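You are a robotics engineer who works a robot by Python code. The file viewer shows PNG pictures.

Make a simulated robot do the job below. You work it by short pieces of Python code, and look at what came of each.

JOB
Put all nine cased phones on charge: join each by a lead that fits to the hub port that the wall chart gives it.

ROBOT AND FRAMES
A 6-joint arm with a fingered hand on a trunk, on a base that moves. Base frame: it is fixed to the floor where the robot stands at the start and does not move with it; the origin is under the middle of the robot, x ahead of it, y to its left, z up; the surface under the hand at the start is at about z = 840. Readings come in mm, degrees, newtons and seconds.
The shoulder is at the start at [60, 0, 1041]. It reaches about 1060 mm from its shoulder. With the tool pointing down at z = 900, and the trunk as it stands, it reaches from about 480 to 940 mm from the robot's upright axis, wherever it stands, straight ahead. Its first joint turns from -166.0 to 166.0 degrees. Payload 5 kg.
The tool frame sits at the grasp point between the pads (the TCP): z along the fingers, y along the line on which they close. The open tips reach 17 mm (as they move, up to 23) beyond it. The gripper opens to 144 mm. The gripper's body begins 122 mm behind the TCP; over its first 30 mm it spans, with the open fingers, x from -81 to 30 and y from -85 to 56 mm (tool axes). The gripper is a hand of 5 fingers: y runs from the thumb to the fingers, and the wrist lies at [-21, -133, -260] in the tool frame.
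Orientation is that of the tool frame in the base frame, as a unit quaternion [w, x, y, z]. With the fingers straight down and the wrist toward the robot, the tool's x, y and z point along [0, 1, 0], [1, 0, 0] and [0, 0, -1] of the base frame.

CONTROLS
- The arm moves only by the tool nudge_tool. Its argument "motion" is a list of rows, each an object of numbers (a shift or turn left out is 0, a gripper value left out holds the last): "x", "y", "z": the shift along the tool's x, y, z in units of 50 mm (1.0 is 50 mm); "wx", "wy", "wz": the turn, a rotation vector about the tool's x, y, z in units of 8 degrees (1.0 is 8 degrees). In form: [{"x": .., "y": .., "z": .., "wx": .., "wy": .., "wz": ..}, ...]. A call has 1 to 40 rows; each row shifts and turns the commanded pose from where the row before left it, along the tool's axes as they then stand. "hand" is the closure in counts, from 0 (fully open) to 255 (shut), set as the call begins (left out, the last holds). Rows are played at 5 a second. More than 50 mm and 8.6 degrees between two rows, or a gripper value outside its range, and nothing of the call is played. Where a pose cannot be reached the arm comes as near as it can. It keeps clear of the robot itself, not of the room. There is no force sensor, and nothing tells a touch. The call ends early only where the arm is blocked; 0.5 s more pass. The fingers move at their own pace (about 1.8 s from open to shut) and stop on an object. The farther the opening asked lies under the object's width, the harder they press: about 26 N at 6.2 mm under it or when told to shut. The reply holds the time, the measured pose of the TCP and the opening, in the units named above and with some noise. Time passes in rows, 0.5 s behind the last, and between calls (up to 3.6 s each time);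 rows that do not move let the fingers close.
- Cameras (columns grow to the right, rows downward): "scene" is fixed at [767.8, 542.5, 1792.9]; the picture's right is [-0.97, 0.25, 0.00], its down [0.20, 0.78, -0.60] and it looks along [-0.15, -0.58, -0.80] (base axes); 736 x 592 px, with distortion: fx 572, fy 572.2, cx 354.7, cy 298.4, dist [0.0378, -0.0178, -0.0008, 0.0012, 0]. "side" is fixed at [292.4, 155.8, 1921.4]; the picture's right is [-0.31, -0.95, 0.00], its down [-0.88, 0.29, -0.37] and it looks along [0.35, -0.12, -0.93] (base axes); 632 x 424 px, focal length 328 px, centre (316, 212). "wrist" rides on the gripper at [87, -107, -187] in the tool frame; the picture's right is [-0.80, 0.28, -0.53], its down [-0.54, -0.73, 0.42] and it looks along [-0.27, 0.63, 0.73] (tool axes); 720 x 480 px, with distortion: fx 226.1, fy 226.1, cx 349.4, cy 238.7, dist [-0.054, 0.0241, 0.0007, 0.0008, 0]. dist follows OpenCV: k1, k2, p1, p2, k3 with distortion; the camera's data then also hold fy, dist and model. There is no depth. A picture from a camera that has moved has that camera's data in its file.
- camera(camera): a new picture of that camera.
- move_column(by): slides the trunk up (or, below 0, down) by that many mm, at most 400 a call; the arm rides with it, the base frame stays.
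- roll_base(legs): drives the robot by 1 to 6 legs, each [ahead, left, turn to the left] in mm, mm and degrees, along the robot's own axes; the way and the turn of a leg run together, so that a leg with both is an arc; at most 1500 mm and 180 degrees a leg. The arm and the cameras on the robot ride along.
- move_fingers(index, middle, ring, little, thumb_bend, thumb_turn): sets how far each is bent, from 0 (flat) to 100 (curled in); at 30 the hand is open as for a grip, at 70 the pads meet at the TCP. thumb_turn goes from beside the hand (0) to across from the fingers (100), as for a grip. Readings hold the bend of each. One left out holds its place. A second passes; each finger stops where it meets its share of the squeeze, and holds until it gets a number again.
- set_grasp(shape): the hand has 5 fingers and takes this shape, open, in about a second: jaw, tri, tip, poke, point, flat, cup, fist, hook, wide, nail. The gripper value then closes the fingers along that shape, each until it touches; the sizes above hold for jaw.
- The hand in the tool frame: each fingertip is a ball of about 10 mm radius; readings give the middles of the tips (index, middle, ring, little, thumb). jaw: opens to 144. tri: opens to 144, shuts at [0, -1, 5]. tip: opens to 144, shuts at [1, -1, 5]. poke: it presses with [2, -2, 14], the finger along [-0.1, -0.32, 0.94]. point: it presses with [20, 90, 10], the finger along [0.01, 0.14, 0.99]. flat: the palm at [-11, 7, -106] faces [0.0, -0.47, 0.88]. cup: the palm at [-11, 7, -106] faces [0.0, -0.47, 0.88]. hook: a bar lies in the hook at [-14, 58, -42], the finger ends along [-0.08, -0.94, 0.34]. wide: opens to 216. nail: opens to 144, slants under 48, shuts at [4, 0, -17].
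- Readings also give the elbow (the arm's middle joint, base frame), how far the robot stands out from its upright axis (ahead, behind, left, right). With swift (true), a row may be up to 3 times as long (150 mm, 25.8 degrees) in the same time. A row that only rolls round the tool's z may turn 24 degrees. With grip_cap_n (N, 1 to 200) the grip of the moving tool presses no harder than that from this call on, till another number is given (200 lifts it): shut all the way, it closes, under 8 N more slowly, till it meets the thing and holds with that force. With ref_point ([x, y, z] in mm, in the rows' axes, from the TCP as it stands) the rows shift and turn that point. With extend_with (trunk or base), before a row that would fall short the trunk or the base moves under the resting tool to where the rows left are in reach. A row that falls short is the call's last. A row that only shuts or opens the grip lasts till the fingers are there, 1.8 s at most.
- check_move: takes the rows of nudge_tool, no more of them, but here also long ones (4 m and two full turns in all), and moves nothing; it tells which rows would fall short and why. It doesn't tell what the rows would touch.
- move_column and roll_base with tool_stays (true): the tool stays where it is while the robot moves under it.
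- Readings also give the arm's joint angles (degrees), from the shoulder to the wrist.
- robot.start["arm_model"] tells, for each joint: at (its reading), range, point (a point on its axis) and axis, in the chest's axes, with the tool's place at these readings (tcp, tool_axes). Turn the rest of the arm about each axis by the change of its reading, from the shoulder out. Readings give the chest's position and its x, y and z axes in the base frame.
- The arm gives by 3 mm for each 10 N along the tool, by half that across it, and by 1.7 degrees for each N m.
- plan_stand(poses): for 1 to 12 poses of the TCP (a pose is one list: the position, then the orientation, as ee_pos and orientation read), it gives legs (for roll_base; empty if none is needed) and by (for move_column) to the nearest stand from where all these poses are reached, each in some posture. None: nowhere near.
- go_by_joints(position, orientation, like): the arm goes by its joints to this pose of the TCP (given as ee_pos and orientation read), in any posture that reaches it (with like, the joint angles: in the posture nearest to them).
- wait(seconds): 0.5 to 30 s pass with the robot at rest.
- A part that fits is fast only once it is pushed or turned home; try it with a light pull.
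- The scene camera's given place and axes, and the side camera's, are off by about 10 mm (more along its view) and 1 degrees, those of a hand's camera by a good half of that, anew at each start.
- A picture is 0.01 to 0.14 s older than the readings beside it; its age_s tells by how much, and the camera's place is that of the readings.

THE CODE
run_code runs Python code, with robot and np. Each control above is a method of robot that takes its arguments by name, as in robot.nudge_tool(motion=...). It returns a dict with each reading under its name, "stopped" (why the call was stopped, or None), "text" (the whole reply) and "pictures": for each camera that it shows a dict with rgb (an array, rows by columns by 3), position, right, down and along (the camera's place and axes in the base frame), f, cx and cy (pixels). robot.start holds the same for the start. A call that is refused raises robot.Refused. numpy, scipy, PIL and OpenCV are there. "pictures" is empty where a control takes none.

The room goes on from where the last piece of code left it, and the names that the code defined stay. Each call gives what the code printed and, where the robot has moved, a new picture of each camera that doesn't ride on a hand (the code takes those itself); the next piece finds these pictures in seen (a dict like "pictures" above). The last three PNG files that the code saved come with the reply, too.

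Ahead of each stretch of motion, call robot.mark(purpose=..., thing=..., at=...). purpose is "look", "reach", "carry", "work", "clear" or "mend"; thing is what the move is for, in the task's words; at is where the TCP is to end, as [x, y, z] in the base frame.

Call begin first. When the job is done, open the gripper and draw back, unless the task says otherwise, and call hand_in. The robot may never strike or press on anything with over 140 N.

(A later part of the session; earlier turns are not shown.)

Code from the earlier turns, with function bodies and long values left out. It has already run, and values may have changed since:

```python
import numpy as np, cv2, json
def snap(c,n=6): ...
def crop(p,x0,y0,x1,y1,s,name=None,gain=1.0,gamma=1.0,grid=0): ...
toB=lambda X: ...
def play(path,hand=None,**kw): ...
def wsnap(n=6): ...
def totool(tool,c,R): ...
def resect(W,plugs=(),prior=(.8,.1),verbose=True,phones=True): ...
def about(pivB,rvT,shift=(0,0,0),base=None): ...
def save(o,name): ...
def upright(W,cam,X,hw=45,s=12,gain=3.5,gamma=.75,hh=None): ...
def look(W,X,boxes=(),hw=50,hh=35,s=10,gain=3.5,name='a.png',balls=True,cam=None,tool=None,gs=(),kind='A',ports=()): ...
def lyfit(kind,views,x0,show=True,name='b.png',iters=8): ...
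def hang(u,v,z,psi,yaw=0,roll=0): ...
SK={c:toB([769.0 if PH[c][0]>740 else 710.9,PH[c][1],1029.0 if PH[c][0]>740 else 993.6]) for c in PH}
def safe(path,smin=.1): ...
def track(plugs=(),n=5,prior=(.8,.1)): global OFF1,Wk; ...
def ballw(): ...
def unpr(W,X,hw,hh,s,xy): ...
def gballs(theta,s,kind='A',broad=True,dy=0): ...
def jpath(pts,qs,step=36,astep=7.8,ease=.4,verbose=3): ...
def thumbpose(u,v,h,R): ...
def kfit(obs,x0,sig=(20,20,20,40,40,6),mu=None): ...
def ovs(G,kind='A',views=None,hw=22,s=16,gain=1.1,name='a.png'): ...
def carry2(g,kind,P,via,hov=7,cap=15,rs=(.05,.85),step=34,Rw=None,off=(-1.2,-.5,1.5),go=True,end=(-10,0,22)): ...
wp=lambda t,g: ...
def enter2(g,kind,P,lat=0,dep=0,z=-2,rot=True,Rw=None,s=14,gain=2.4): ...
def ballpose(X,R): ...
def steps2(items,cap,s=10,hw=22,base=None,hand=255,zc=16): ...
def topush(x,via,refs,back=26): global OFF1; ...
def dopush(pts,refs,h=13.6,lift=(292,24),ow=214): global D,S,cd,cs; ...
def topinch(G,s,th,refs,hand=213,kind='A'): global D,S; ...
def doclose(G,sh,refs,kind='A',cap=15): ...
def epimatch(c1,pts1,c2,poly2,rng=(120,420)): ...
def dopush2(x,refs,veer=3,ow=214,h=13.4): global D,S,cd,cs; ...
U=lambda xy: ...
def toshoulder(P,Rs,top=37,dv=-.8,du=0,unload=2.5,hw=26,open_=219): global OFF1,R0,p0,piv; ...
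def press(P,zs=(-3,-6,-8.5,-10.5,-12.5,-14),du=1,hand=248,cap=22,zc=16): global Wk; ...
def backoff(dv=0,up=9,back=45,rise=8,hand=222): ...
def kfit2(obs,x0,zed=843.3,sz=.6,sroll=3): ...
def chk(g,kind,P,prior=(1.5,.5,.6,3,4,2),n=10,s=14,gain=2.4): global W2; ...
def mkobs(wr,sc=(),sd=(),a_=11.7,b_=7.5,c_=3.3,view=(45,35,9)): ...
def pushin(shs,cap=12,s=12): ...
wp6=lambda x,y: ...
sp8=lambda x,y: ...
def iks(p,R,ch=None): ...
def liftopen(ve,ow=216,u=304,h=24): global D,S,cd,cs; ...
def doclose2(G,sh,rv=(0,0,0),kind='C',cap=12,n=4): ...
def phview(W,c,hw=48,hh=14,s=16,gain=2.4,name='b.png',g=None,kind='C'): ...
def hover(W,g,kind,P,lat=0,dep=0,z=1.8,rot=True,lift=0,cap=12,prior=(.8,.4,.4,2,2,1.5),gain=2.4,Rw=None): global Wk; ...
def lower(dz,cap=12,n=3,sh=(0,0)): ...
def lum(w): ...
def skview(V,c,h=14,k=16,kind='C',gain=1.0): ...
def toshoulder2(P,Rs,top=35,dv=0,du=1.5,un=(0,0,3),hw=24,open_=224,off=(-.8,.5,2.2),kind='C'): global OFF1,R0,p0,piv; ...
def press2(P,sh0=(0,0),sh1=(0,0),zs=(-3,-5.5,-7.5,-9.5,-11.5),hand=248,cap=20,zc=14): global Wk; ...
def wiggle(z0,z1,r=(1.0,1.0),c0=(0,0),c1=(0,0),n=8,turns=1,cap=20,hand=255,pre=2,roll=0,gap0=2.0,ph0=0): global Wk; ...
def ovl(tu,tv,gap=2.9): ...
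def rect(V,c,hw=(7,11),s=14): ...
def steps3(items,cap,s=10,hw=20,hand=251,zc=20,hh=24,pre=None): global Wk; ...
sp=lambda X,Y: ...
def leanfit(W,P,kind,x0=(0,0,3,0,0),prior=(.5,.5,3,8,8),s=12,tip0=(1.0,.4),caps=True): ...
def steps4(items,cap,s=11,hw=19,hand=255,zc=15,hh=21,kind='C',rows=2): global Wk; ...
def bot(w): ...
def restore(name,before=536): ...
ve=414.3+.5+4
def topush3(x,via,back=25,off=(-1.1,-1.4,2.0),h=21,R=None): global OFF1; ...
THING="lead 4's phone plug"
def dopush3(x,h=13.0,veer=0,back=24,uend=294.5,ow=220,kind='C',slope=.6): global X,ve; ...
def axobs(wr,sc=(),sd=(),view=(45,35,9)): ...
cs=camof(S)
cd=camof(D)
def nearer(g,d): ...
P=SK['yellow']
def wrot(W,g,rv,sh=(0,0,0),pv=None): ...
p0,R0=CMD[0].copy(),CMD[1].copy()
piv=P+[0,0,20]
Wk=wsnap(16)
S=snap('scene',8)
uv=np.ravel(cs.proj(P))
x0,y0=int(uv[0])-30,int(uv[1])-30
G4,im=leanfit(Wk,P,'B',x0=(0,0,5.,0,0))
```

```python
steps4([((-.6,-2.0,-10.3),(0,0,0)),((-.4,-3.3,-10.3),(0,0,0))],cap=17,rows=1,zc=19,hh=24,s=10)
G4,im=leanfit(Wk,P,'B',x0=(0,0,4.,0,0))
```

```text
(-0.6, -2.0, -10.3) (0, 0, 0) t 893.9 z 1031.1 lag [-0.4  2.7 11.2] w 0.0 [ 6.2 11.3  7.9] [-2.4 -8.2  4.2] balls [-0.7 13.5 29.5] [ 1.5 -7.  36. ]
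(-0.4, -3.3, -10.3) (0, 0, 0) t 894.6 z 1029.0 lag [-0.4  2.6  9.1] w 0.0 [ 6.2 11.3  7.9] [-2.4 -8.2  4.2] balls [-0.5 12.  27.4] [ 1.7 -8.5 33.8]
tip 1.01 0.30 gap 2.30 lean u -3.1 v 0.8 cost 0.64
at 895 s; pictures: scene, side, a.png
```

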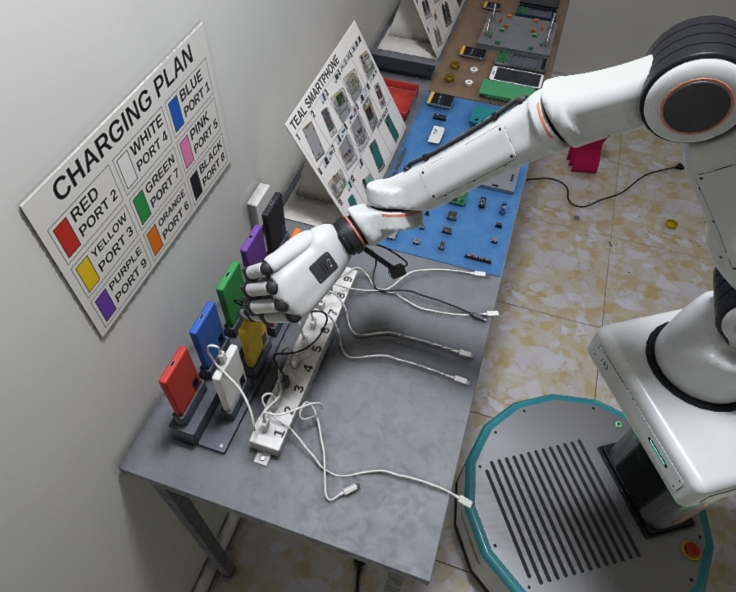

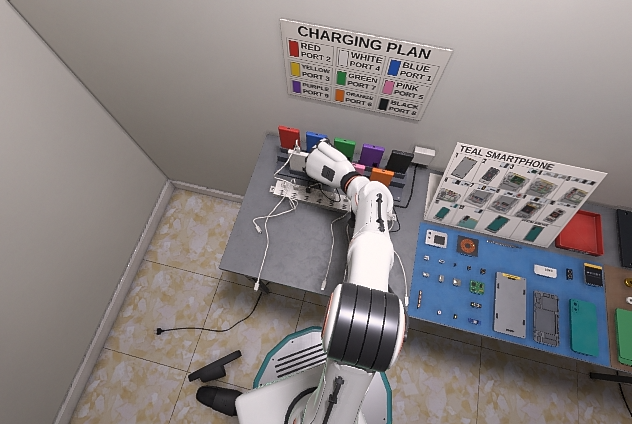

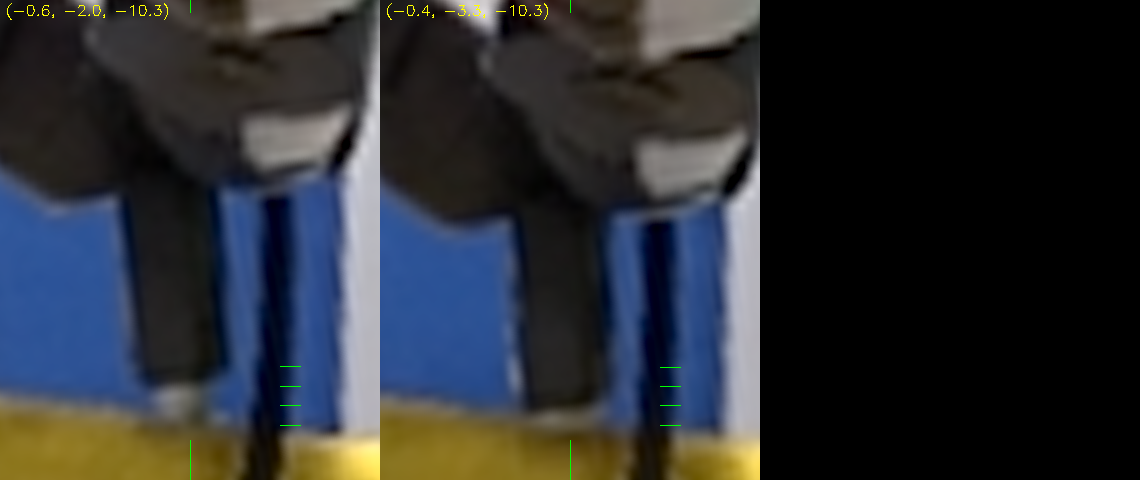

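```python
steps4([((.1,-3.9,-11.8),(0,0,0))],cap=17,rows=2,zc=19,hh=24,s=10)
G4,im=leanfit(Wk,P,'B',x0=(0,0,1.,0,0)); save(bot(Wk),'b.png')
```

```text
(0.1, -3.9, -11.8) (0, 0, 0) t 895.2 z 1028.0 lag [-0.7  2.7  9.6] w 0.0 [ 6.2 11.3  7.9] [-2.4 -8.2  4.2] balls [-0.3 11.6 26.4] [ 1.9 -8.9 32.9]
tip 0.90 0.43 gap 1.12 lean u -2.1 v -0.1 cost 0.61
at 895 s; pictures: scene, side, a.png, b.png
```

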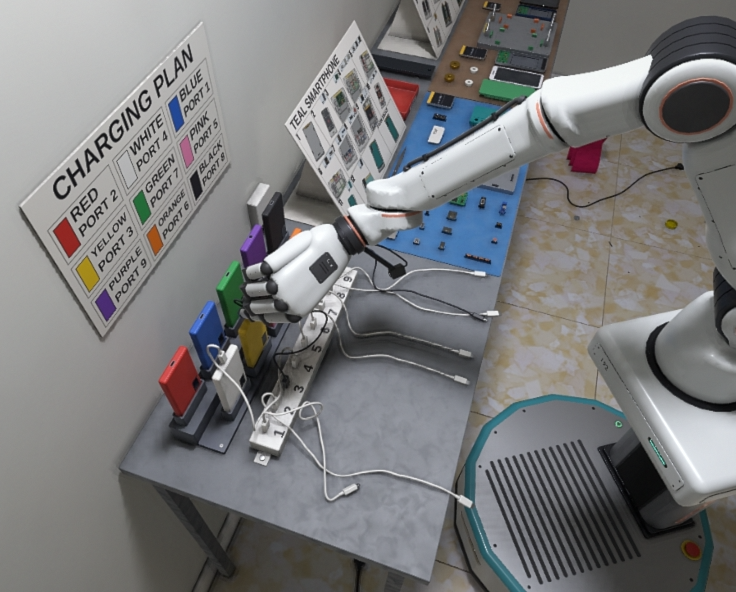

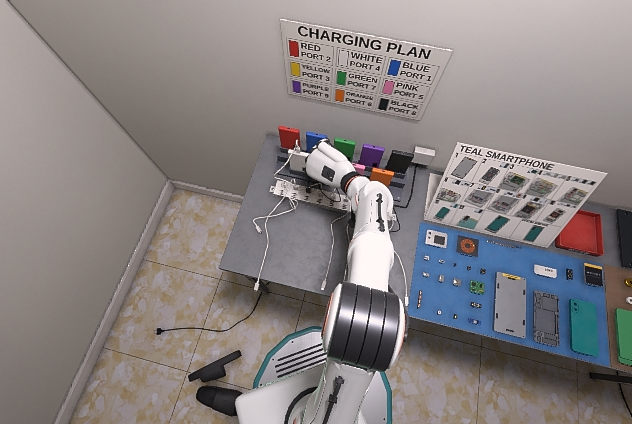

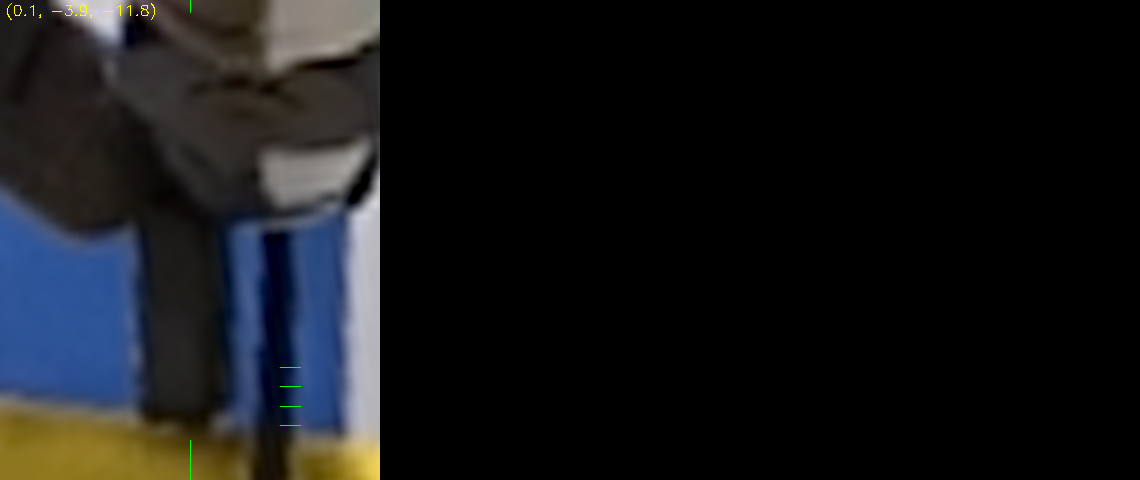

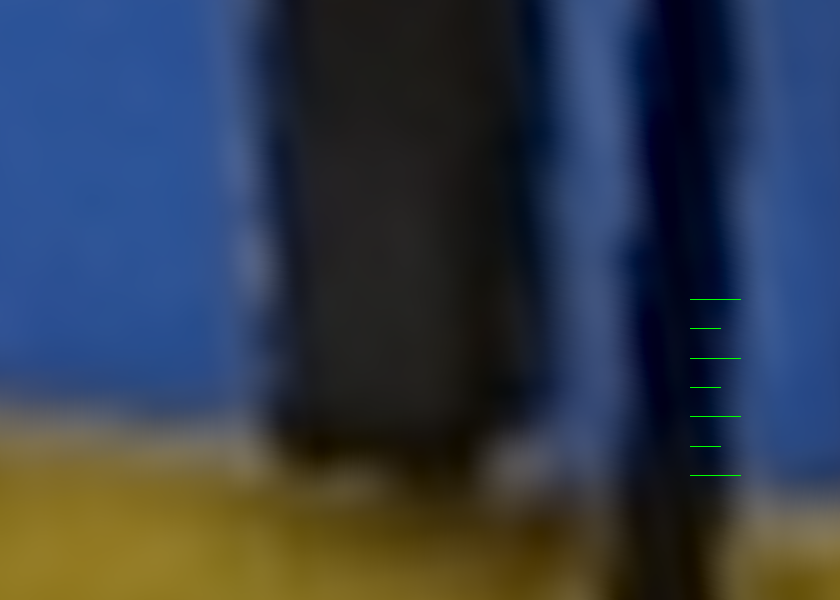

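```python
steps4([((.9,-4.3,-13.2),(0,0,0))],cap=17,rows=2,zc=19,hh=24,s=10)
G4,im=leanfit(Wk,P,'B',x0=(0,0,.5,0,0)); save(bot(Wk),'b.png')
```

```text
(0.9, -4.3, -13.2) (0, 0, 0) t 895.7 z 1027.9 lag [-1.1  2.9 10.8] w 0.0 [ 6.2 11.3  7.9] [-2.4 -8.2  4.2] balls [ 0.  11.4 26.3] [ 2.2 -9.1 32.7]
tip 0.97 0.42 gap 0.73 lean u -0.1 v 0.5 cost 0.60
at 896 s; pictures: scene, side, a.png, b.png
```

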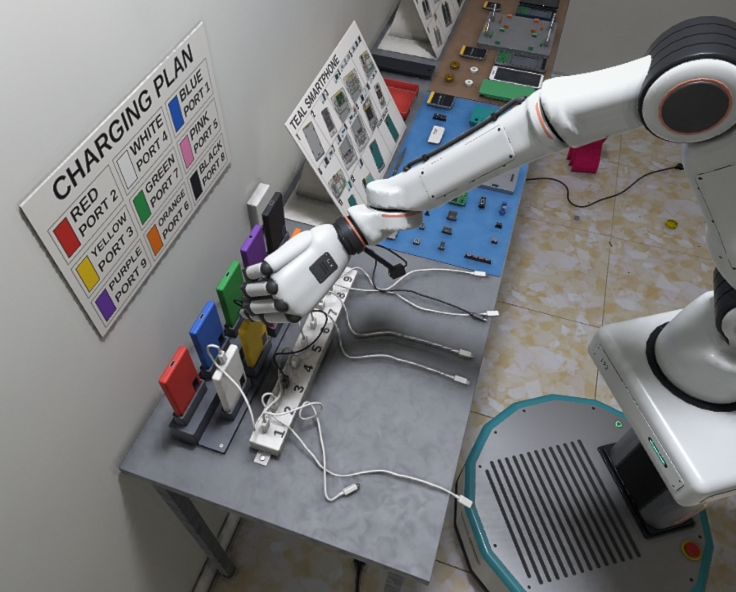

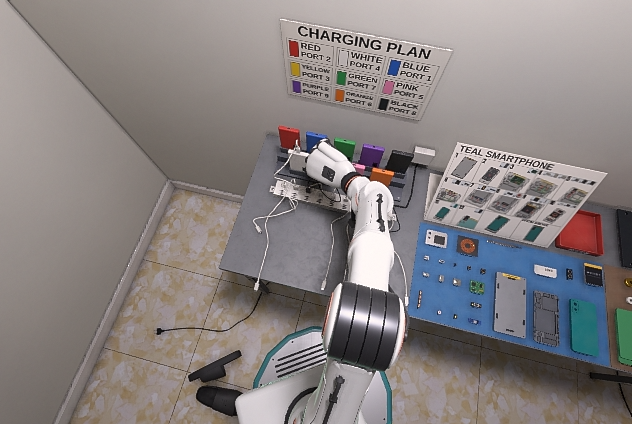

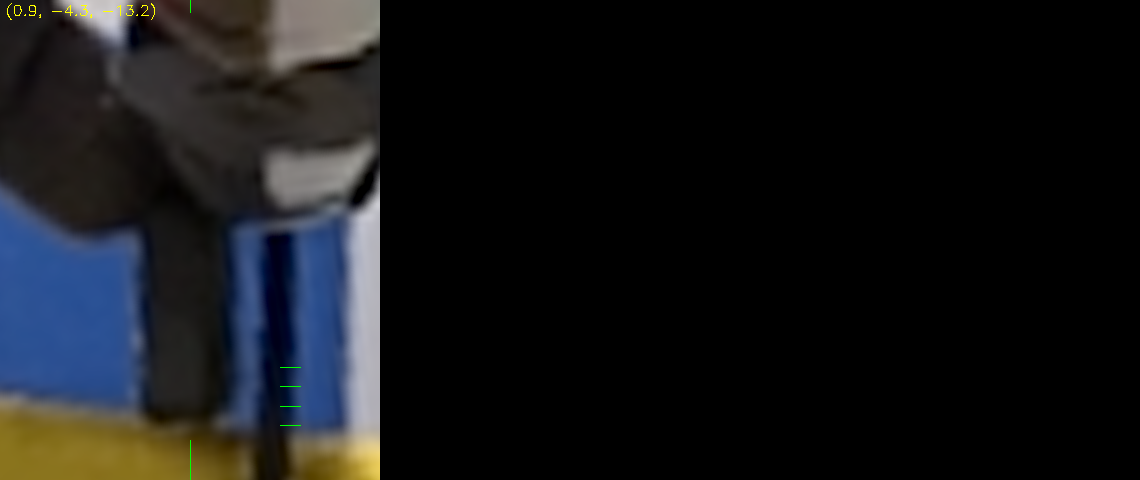

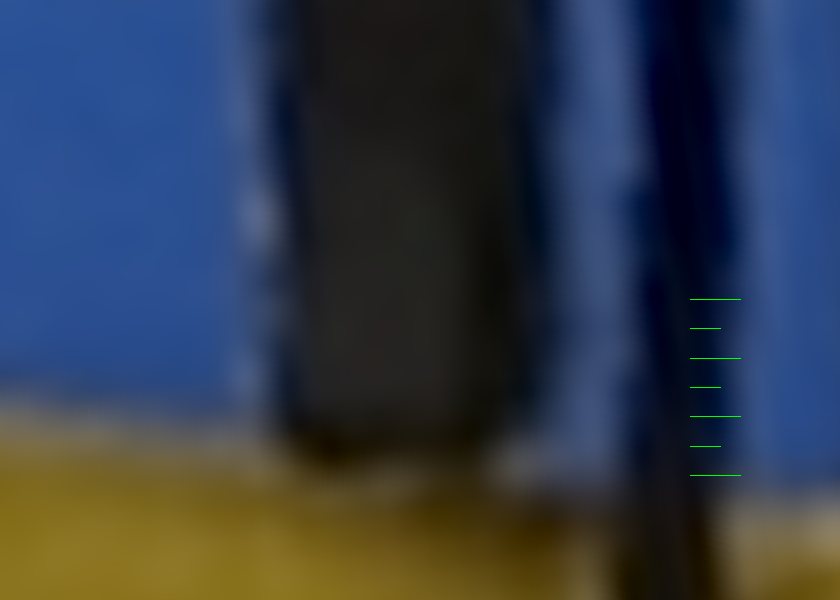

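```python
e=about(piv,(0,0,0),(-1,-.5,1),(p0,R0))
robot.mark(purpose='clear',thing=THING,at=list(e[0]))
play(safe([about(piv,(0,0,0),s_,(p0,R0)) for s_ in [(.5,-3,-9),(0,-1.6,-5),(0,-1,-2),(-1,-.5,1)]]),hand=222)
track(n=14); G4,im=leanfit(Wk,P,'B',x0=(0,0,.5,0,0)); save(bot(Wk),'b.png')
save(upright(Wk,Wk['camr'],P+[0,0,10],hw=90,hh=80,s=5,gain=2.6)[0],'a.png')
```

```text
rows 4 jstep 1 smin 0.28 [ 33.  31. 105. -61. -51.  -2.] [ 33.  32. 105. -60. -50.  -1.] cam z 1047
t 897.0 T [ 708.276  384.048 1032.9  ] alpha 54.2 y [-0.002  0.992  0.125] w 20.4 stop None q [32.8, 30.7, 0.0, 105.2, -60.7, -50.3, -0.8] chest [50.1, 202.3, 1169.2]
   n 4 cmd [ 707.487  383.64  1031.265] meas-cmd [0.789 0.407 1.635] rot [0.194 0.042 0.138] tips [1.0, 18.8, 5.8] [-0.4, -21.1, 3.6]
resect n 9 8 cost 61/201 d [ 2.125 -0.494  0.275  0.14  -0.019  0.02 ] tool [ 707.66   383.594 1033.116] -cmd [ 0.173 -0.046  1.851] rot [0.197 0.214 0.216]
tip 0.71 0.40 gap 0.23 lean u 2.3 v -0.7 cost 0.62
at 897 s; pictures: scene, side, b.png, a.png
```

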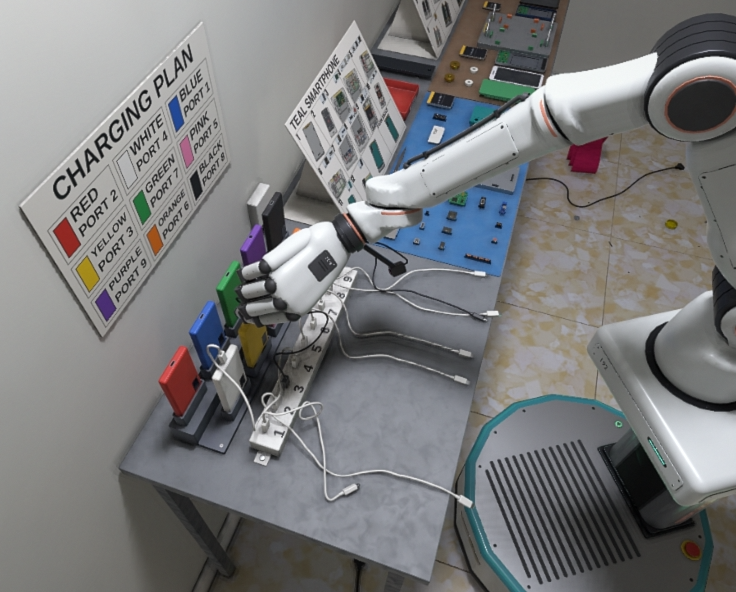

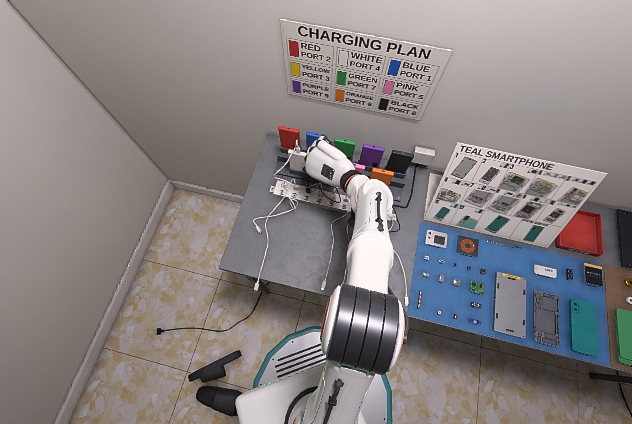

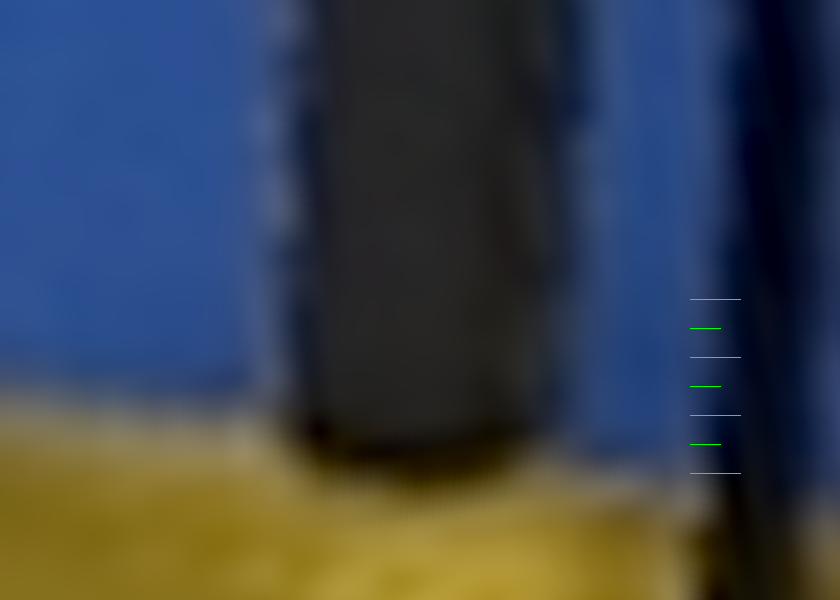

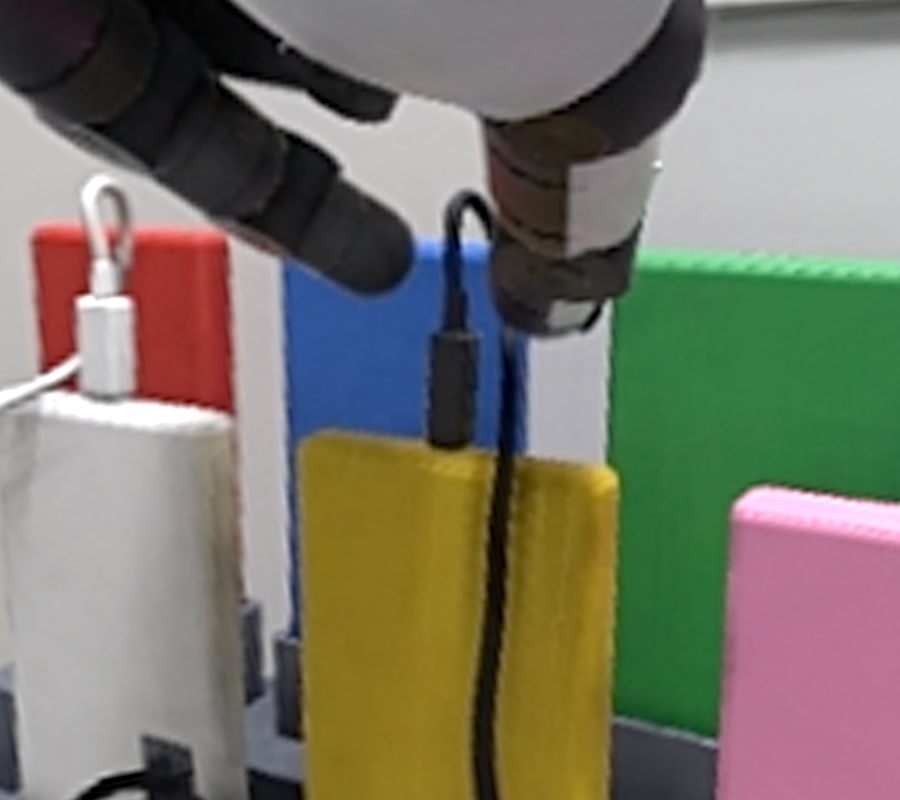

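```python
backoff(dv=-6,up=6,hand=222)
THING="lead 5's phone plug"; P=SK['pink']
S=snap('scene',10); D=snap('side',10)
x=lyfit('C',[(S,cs),(D,cd)],[337,297,5])
import linecache
ks=sorted([k for k in linecache.cache if k.startswith('code')],key=lambda k:int(k[4:]))
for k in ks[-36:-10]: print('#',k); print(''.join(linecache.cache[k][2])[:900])
```

```text
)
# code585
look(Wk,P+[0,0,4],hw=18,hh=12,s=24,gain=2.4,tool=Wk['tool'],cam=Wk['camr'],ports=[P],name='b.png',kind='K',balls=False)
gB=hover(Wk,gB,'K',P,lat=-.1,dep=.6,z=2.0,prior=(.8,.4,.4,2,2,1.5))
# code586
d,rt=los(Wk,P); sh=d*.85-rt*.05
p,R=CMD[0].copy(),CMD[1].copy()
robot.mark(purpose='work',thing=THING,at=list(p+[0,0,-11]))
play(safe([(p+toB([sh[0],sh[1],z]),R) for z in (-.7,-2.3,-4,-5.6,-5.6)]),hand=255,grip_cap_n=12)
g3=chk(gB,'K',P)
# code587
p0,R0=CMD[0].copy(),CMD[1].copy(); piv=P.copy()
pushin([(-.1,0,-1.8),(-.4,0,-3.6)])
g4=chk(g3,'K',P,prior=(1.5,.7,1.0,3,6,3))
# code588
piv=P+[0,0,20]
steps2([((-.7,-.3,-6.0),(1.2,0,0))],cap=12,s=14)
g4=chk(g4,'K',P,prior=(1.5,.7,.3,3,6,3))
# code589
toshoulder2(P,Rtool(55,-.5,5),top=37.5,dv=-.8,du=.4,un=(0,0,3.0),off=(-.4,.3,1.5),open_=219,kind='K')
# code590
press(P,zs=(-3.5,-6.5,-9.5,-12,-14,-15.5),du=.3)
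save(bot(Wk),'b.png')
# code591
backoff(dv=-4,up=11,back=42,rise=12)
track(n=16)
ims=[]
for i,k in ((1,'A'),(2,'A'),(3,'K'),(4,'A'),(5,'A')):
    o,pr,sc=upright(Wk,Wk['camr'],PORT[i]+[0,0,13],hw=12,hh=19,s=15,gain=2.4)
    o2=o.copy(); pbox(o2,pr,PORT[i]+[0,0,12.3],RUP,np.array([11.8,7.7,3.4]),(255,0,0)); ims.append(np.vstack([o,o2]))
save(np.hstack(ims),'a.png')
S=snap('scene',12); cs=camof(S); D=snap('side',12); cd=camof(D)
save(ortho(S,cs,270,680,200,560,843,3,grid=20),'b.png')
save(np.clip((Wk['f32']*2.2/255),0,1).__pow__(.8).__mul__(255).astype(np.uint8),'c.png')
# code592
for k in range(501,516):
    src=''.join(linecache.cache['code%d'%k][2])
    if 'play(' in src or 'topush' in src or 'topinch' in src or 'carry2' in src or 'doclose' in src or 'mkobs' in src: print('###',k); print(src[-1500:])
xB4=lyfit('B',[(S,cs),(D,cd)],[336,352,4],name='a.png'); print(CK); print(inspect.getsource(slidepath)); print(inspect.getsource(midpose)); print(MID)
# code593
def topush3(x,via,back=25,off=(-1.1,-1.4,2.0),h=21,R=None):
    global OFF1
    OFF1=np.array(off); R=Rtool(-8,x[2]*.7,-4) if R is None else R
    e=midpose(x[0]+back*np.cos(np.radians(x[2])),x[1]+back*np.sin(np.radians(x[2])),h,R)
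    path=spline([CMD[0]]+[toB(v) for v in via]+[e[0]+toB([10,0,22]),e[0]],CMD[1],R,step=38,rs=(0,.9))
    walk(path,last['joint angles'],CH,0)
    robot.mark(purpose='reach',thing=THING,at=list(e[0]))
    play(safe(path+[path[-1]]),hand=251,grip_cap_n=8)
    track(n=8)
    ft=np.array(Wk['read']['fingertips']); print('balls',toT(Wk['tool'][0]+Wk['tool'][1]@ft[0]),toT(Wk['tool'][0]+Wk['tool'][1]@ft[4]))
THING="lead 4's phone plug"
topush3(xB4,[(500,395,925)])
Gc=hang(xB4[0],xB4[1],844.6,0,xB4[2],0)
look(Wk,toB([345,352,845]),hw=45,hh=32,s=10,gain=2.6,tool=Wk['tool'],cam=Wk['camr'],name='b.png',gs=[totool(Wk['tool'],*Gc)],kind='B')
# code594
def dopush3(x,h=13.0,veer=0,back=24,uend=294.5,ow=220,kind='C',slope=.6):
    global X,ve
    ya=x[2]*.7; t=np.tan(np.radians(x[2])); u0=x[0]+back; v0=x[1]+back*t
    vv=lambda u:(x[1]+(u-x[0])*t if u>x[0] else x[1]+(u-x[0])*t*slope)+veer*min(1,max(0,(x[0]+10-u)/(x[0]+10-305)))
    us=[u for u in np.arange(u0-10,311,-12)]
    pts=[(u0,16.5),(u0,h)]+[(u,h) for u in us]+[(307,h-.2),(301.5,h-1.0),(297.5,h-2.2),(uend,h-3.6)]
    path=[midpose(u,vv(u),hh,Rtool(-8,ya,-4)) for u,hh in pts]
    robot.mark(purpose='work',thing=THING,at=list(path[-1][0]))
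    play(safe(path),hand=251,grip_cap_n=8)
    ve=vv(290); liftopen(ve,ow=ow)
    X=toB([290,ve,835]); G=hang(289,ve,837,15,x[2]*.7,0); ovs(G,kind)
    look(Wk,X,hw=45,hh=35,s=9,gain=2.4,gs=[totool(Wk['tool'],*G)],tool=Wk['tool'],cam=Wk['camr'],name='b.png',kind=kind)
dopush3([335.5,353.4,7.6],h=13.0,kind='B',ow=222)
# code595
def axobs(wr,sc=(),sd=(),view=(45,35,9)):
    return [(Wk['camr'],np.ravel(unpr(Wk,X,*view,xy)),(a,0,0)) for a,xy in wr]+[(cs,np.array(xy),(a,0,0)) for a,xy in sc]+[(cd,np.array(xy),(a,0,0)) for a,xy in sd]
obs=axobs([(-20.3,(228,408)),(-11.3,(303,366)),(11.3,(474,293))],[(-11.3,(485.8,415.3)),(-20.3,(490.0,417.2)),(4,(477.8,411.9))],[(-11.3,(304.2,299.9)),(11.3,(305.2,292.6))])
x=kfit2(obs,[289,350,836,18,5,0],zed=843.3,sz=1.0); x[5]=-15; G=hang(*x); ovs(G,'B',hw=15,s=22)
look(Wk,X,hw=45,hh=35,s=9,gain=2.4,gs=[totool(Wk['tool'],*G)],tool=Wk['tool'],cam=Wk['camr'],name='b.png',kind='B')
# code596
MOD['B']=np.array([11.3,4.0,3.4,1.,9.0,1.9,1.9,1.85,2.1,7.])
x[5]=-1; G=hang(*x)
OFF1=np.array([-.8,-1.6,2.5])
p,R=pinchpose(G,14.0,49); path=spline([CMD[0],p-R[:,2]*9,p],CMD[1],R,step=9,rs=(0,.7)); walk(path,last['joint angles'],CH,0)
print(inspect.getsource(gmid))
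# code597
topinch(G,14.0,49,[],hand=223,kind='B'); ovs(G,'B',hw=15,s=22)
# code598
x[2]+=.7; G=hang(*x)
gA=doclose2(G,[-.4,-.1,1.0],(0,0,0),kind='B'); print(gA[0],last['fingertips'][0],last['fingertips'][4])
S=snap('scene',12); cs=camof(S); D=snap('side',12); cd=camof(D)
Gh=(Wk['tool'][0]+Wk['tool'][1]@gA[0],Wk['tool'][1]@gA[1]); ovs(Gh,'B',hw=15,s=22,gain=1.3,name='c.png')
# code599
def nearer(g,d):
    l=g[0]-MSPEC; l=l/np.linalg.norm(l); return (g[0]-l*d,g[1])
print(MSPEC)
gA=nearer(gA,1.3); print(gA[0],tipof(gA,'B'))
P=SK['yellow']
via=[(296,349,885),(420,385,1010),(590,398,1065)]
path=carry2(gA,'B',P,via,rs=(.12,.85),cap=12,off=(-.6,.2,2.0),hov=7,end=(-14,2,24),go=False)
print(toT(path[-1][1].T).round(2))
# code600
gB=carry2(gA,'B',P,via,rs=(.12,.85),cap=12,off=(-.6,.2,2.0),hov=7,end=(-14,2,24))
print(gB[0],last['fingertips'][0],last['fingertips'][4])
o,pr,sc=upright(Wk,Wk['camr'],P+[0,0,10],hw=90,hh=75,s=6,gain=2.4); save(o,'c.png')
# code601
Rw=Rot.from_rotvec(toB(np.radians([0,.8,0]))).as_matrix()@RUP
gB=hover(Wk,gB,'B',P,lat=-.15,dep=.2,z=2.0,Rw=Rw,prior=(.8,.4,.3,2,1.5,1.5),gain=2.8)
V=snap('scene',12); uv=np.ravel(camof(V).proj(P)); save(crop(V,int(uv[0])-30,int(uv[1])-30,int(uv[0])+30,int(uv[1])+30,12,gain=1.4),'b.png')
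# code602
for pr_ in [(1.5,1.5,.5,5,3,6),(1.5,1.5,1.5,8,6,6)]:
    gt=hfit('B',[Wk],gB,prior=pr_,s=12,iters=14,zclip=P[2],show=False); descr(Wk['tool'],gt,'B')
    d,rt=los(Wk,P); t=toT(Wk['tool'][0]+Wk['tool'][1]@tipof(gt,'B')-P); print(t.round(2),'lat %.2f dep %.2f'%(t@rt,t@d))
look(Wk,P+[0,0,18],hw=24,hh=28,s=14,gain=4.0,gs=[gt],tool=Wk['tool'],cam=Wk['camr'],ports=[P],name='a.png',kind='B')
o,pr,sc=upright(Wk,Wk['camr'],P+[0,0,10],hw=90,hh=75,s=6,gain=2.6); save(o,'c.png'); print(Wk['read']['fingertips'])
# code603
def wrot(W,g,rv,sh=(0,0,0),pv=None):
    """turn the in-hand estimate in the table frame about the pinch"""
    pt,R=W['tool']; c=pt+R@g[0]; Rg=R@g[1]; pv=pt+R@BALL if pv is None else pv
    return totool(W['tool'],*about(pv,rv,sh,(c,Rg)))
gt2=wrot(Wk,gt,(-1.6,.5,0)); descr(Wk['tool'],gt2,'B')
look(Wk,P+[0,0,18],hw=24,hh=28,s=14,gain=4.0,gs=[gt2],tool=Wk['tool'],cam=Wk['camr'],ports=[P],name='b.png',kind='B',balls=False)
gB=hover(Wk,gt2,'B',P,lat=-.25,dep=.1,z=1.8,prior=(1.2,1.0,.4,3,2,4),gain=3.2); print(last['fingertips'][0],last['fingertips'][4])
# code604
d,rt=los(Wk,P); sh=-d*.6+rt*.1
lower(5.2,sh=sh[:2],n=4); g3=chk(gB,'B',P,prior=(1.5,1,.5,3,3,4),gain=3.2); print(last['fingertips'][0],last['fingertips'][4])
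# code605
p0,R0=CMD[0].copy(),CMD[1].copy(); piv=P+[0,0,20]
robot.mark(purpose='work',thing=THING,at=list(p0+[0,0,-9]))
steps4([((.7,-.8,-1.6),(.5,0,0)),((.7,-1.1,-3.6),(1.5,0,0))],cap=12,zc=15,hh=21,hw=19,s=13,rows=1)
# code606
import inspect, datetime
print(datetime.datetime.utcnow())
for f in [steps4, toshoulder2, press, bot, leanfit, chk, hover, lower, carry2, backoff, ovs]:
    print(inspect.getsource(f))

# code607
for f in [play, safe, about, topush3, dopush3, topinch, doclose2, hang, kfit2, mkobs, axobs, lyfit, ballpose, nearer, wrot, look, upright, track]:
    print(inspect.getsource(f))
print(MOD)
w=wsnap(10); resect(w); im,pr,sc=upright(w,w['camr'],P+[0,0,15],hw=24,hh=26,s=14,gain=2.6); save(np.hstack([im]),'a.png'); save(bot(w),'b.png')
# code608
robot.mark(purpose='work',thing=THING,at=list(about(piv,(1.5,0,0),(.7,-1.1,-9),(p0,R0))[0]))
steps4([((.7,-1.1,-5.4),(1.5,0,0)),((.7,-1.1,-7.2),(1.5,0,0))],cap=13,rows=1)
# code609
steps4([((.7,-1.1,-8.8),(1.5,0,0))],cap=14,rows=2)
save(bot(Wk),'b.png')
at 898 s; pictures: scene, side, b.png
```

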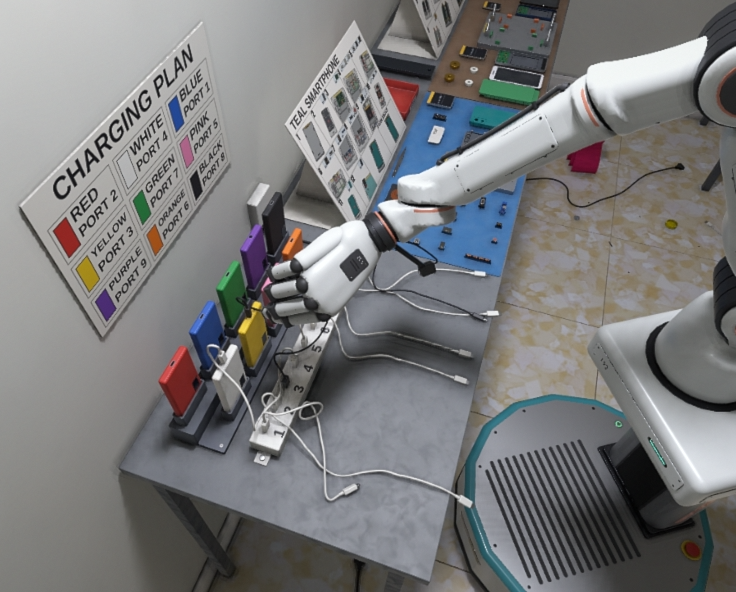

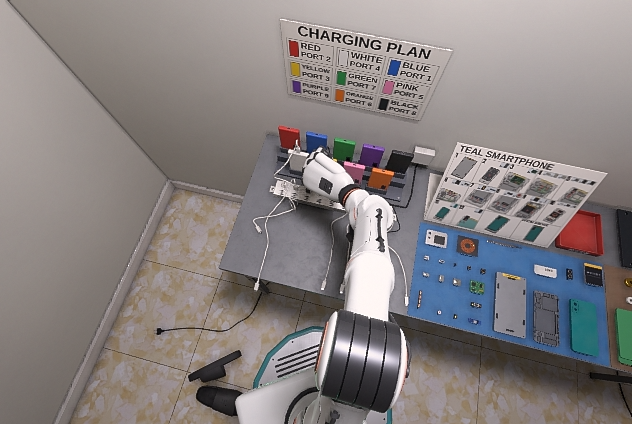

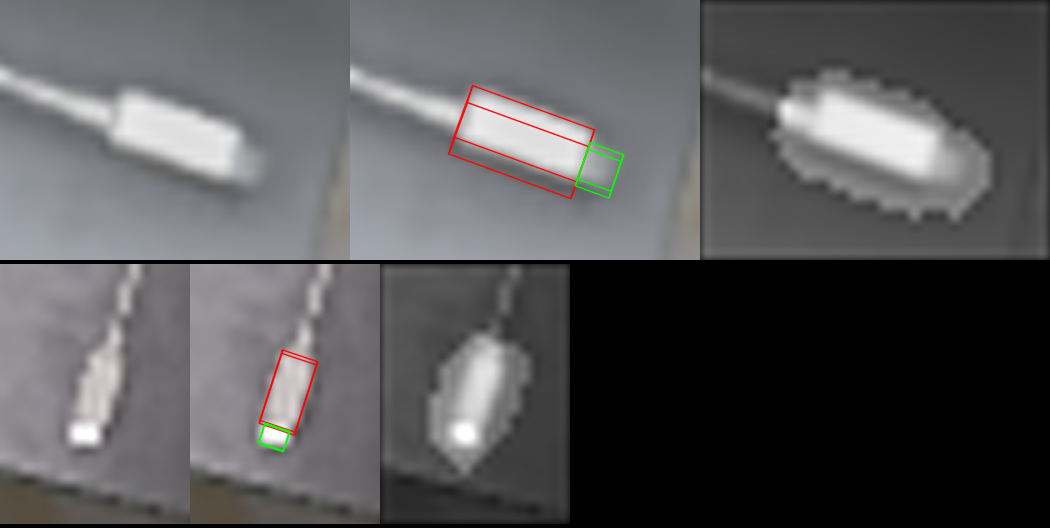

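```python
x5=x.copy()
topush3(x5,[(500,345,945)])
Gc=hang(x5[0],x5[1],844.3,0,x5[2],0)
look(Wk,toB([x5[0]+8,x5[1],845]),hw=45,hh=32,s=10,gain=2.4,tool=Wk['tool'],cam=Wk['camr'],name='b.png',gs=[totool(Wk['tool'],*Gc)],kind='C')
```

```text
min {'slab': 9, 'leg': 253, 'slip': 859, 'hub': 97, 'ph': 47, 'wall': 190, 'ph2': 90, 'cords': 32, 'base': 564, 'floor': 873}
   rows 15 jstep 11 smin 0.26 [  34.   20.  115. -121.  -62.   -2.] [ 39.  28. 122. -61. -46.  75.] cam z 1069
t 901.6 T [366.304 299.268 865.8  ] alpha -8.3 y [ 0.049  0.996 -0.069] w 0.0 stop None q [39.2, 27.5, 0.0, 122.4, -119.6, -58.2, 69.4] chest [49.7, 202.4, 1169.2]
   n 15 cmd [365.559 299.525 864.603] meas-cmd [ 0.745 -0.257  1.197] rot [0.055 0.131 0.206] tips [1.5, 6.8, 5.7] [-0.9, -9.1, 3.1]
resect n 18 2 cost 14/56 d [ 0.535 -0.569  0.71   0.025 -0.074 -0.034] tool [364.677 298.368 866.017] -cmd [-0.882 -1.156  1.414] rot [0.014 0.097 0.143]
balls [362.715 304.881 860.125] [364.661 289.057 863.462]
at 902 s; pictures: scene, side, b.png
```

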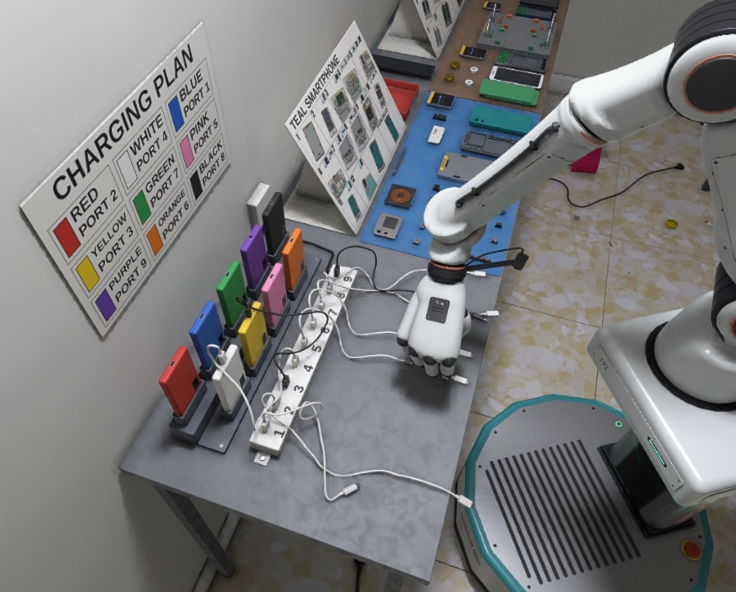

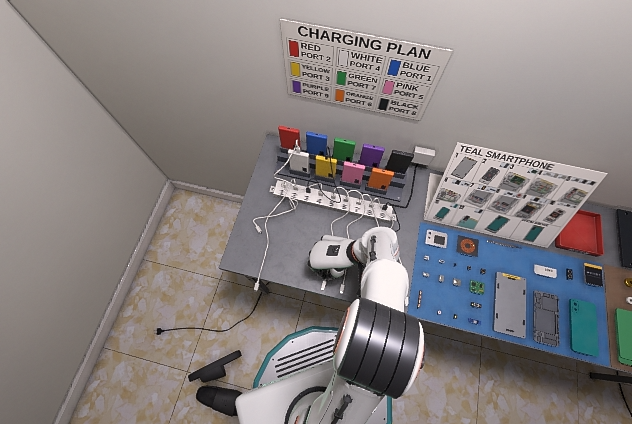

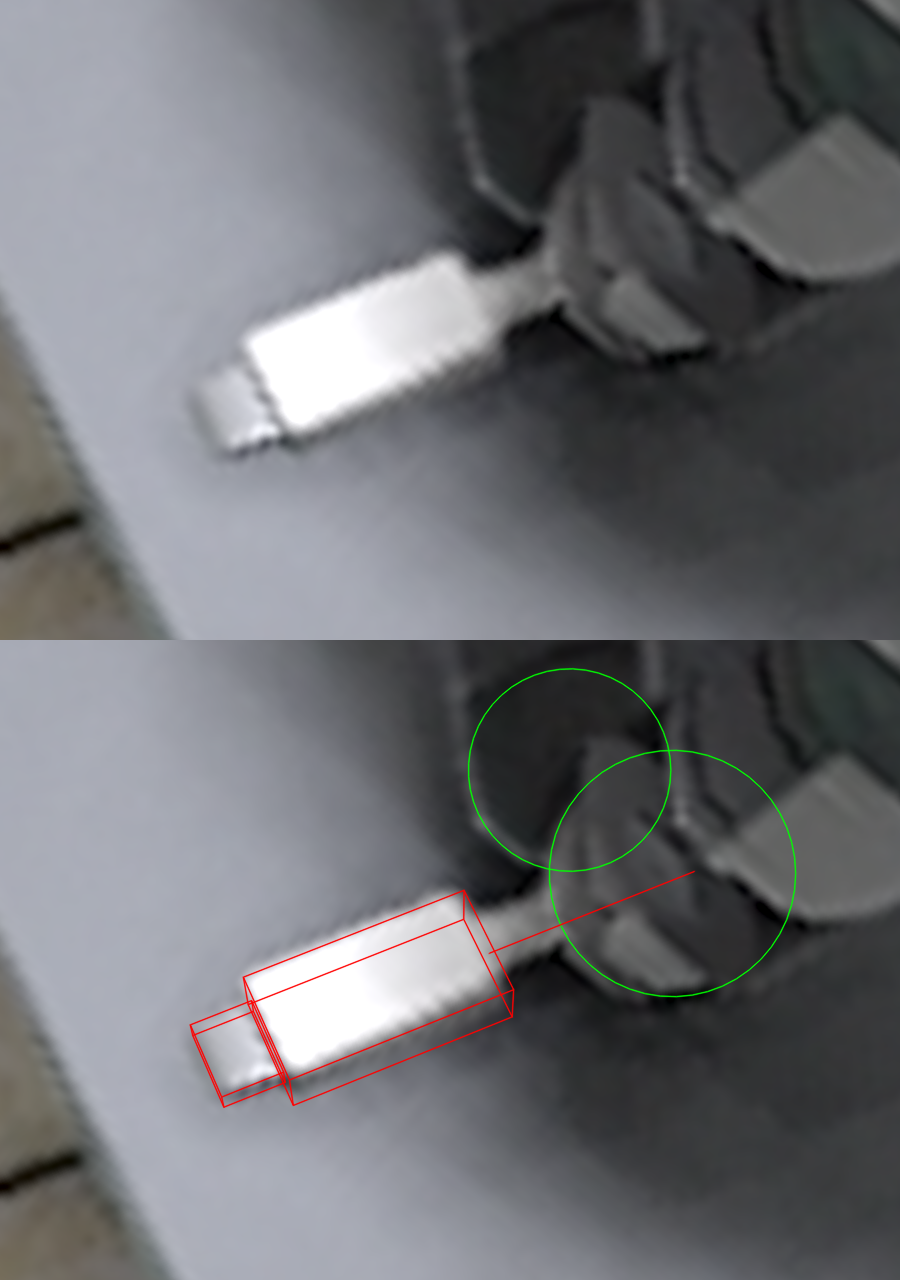

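```python
dopush3([337.8,299.0,-4.3],h=13.0,kind='C',ow=219)
ovs(hang(289,ve,837,15,-3,0),'C',hw=15,s=22)
```

```text
rows 10 jstep 2 smin 0.36 [  39.   23.  123. -119.  -57.   60.] [  40.   29.  134. -117.  -52.   68.] cam z 1058
t 904.1 T [297.015 301.264 854.7  ] alpha -8.2 y [ 0.051  0.996 -0.068] w 0.0 stop None q [39.9, 22.5, 0.0, 134.4, -117.0, -52.7, 60.5] chest [48.8, 202.6, 1168.5]
   n 10 cmd [296.613 303.371 853.588] meas-cmd [ 0.402 -2.107  1.112] rot [0.077 0.014 0.065] tips [2.5, 5.0, 4.5] [-0.7, -7.2, 4.2]
   rows 3 jstep 9 smin 0.39 [  40.   24.  125. -119.  -66.   65.] [  41.   28.  131. -118.  -58.   72.] cam z 1067
t 905.3 T [306.523 302.767 870.7  ] alpha -16.0 y [-0.001  1.     0.002] w 21.0 stop None q [41.0, 28.1, 0.0, 125.0, -119.3, -66.7, 72.0] chest [48.9, 202.4, 1168.5]
   n 3 cmd [306.685 303.313 868.062] meas-cmd [-0.163 -0.546  2.638] rot [ 0.087 -0.035  0.032] tips [1.0, 19.5, 5.4] [0.9, -21.1, 3.6]
resect n 17 1 cost 12/43 d [-0.14   0.046 -0.021 -0.04  -0.032  0.063] tool [307.041 301.898 870.781] -cmd [ 0.355 -1.415  2.719] rot [ 0.037 -0.006  0.114]
at 905 s; pictures: scene, side, b.png, a.png
```

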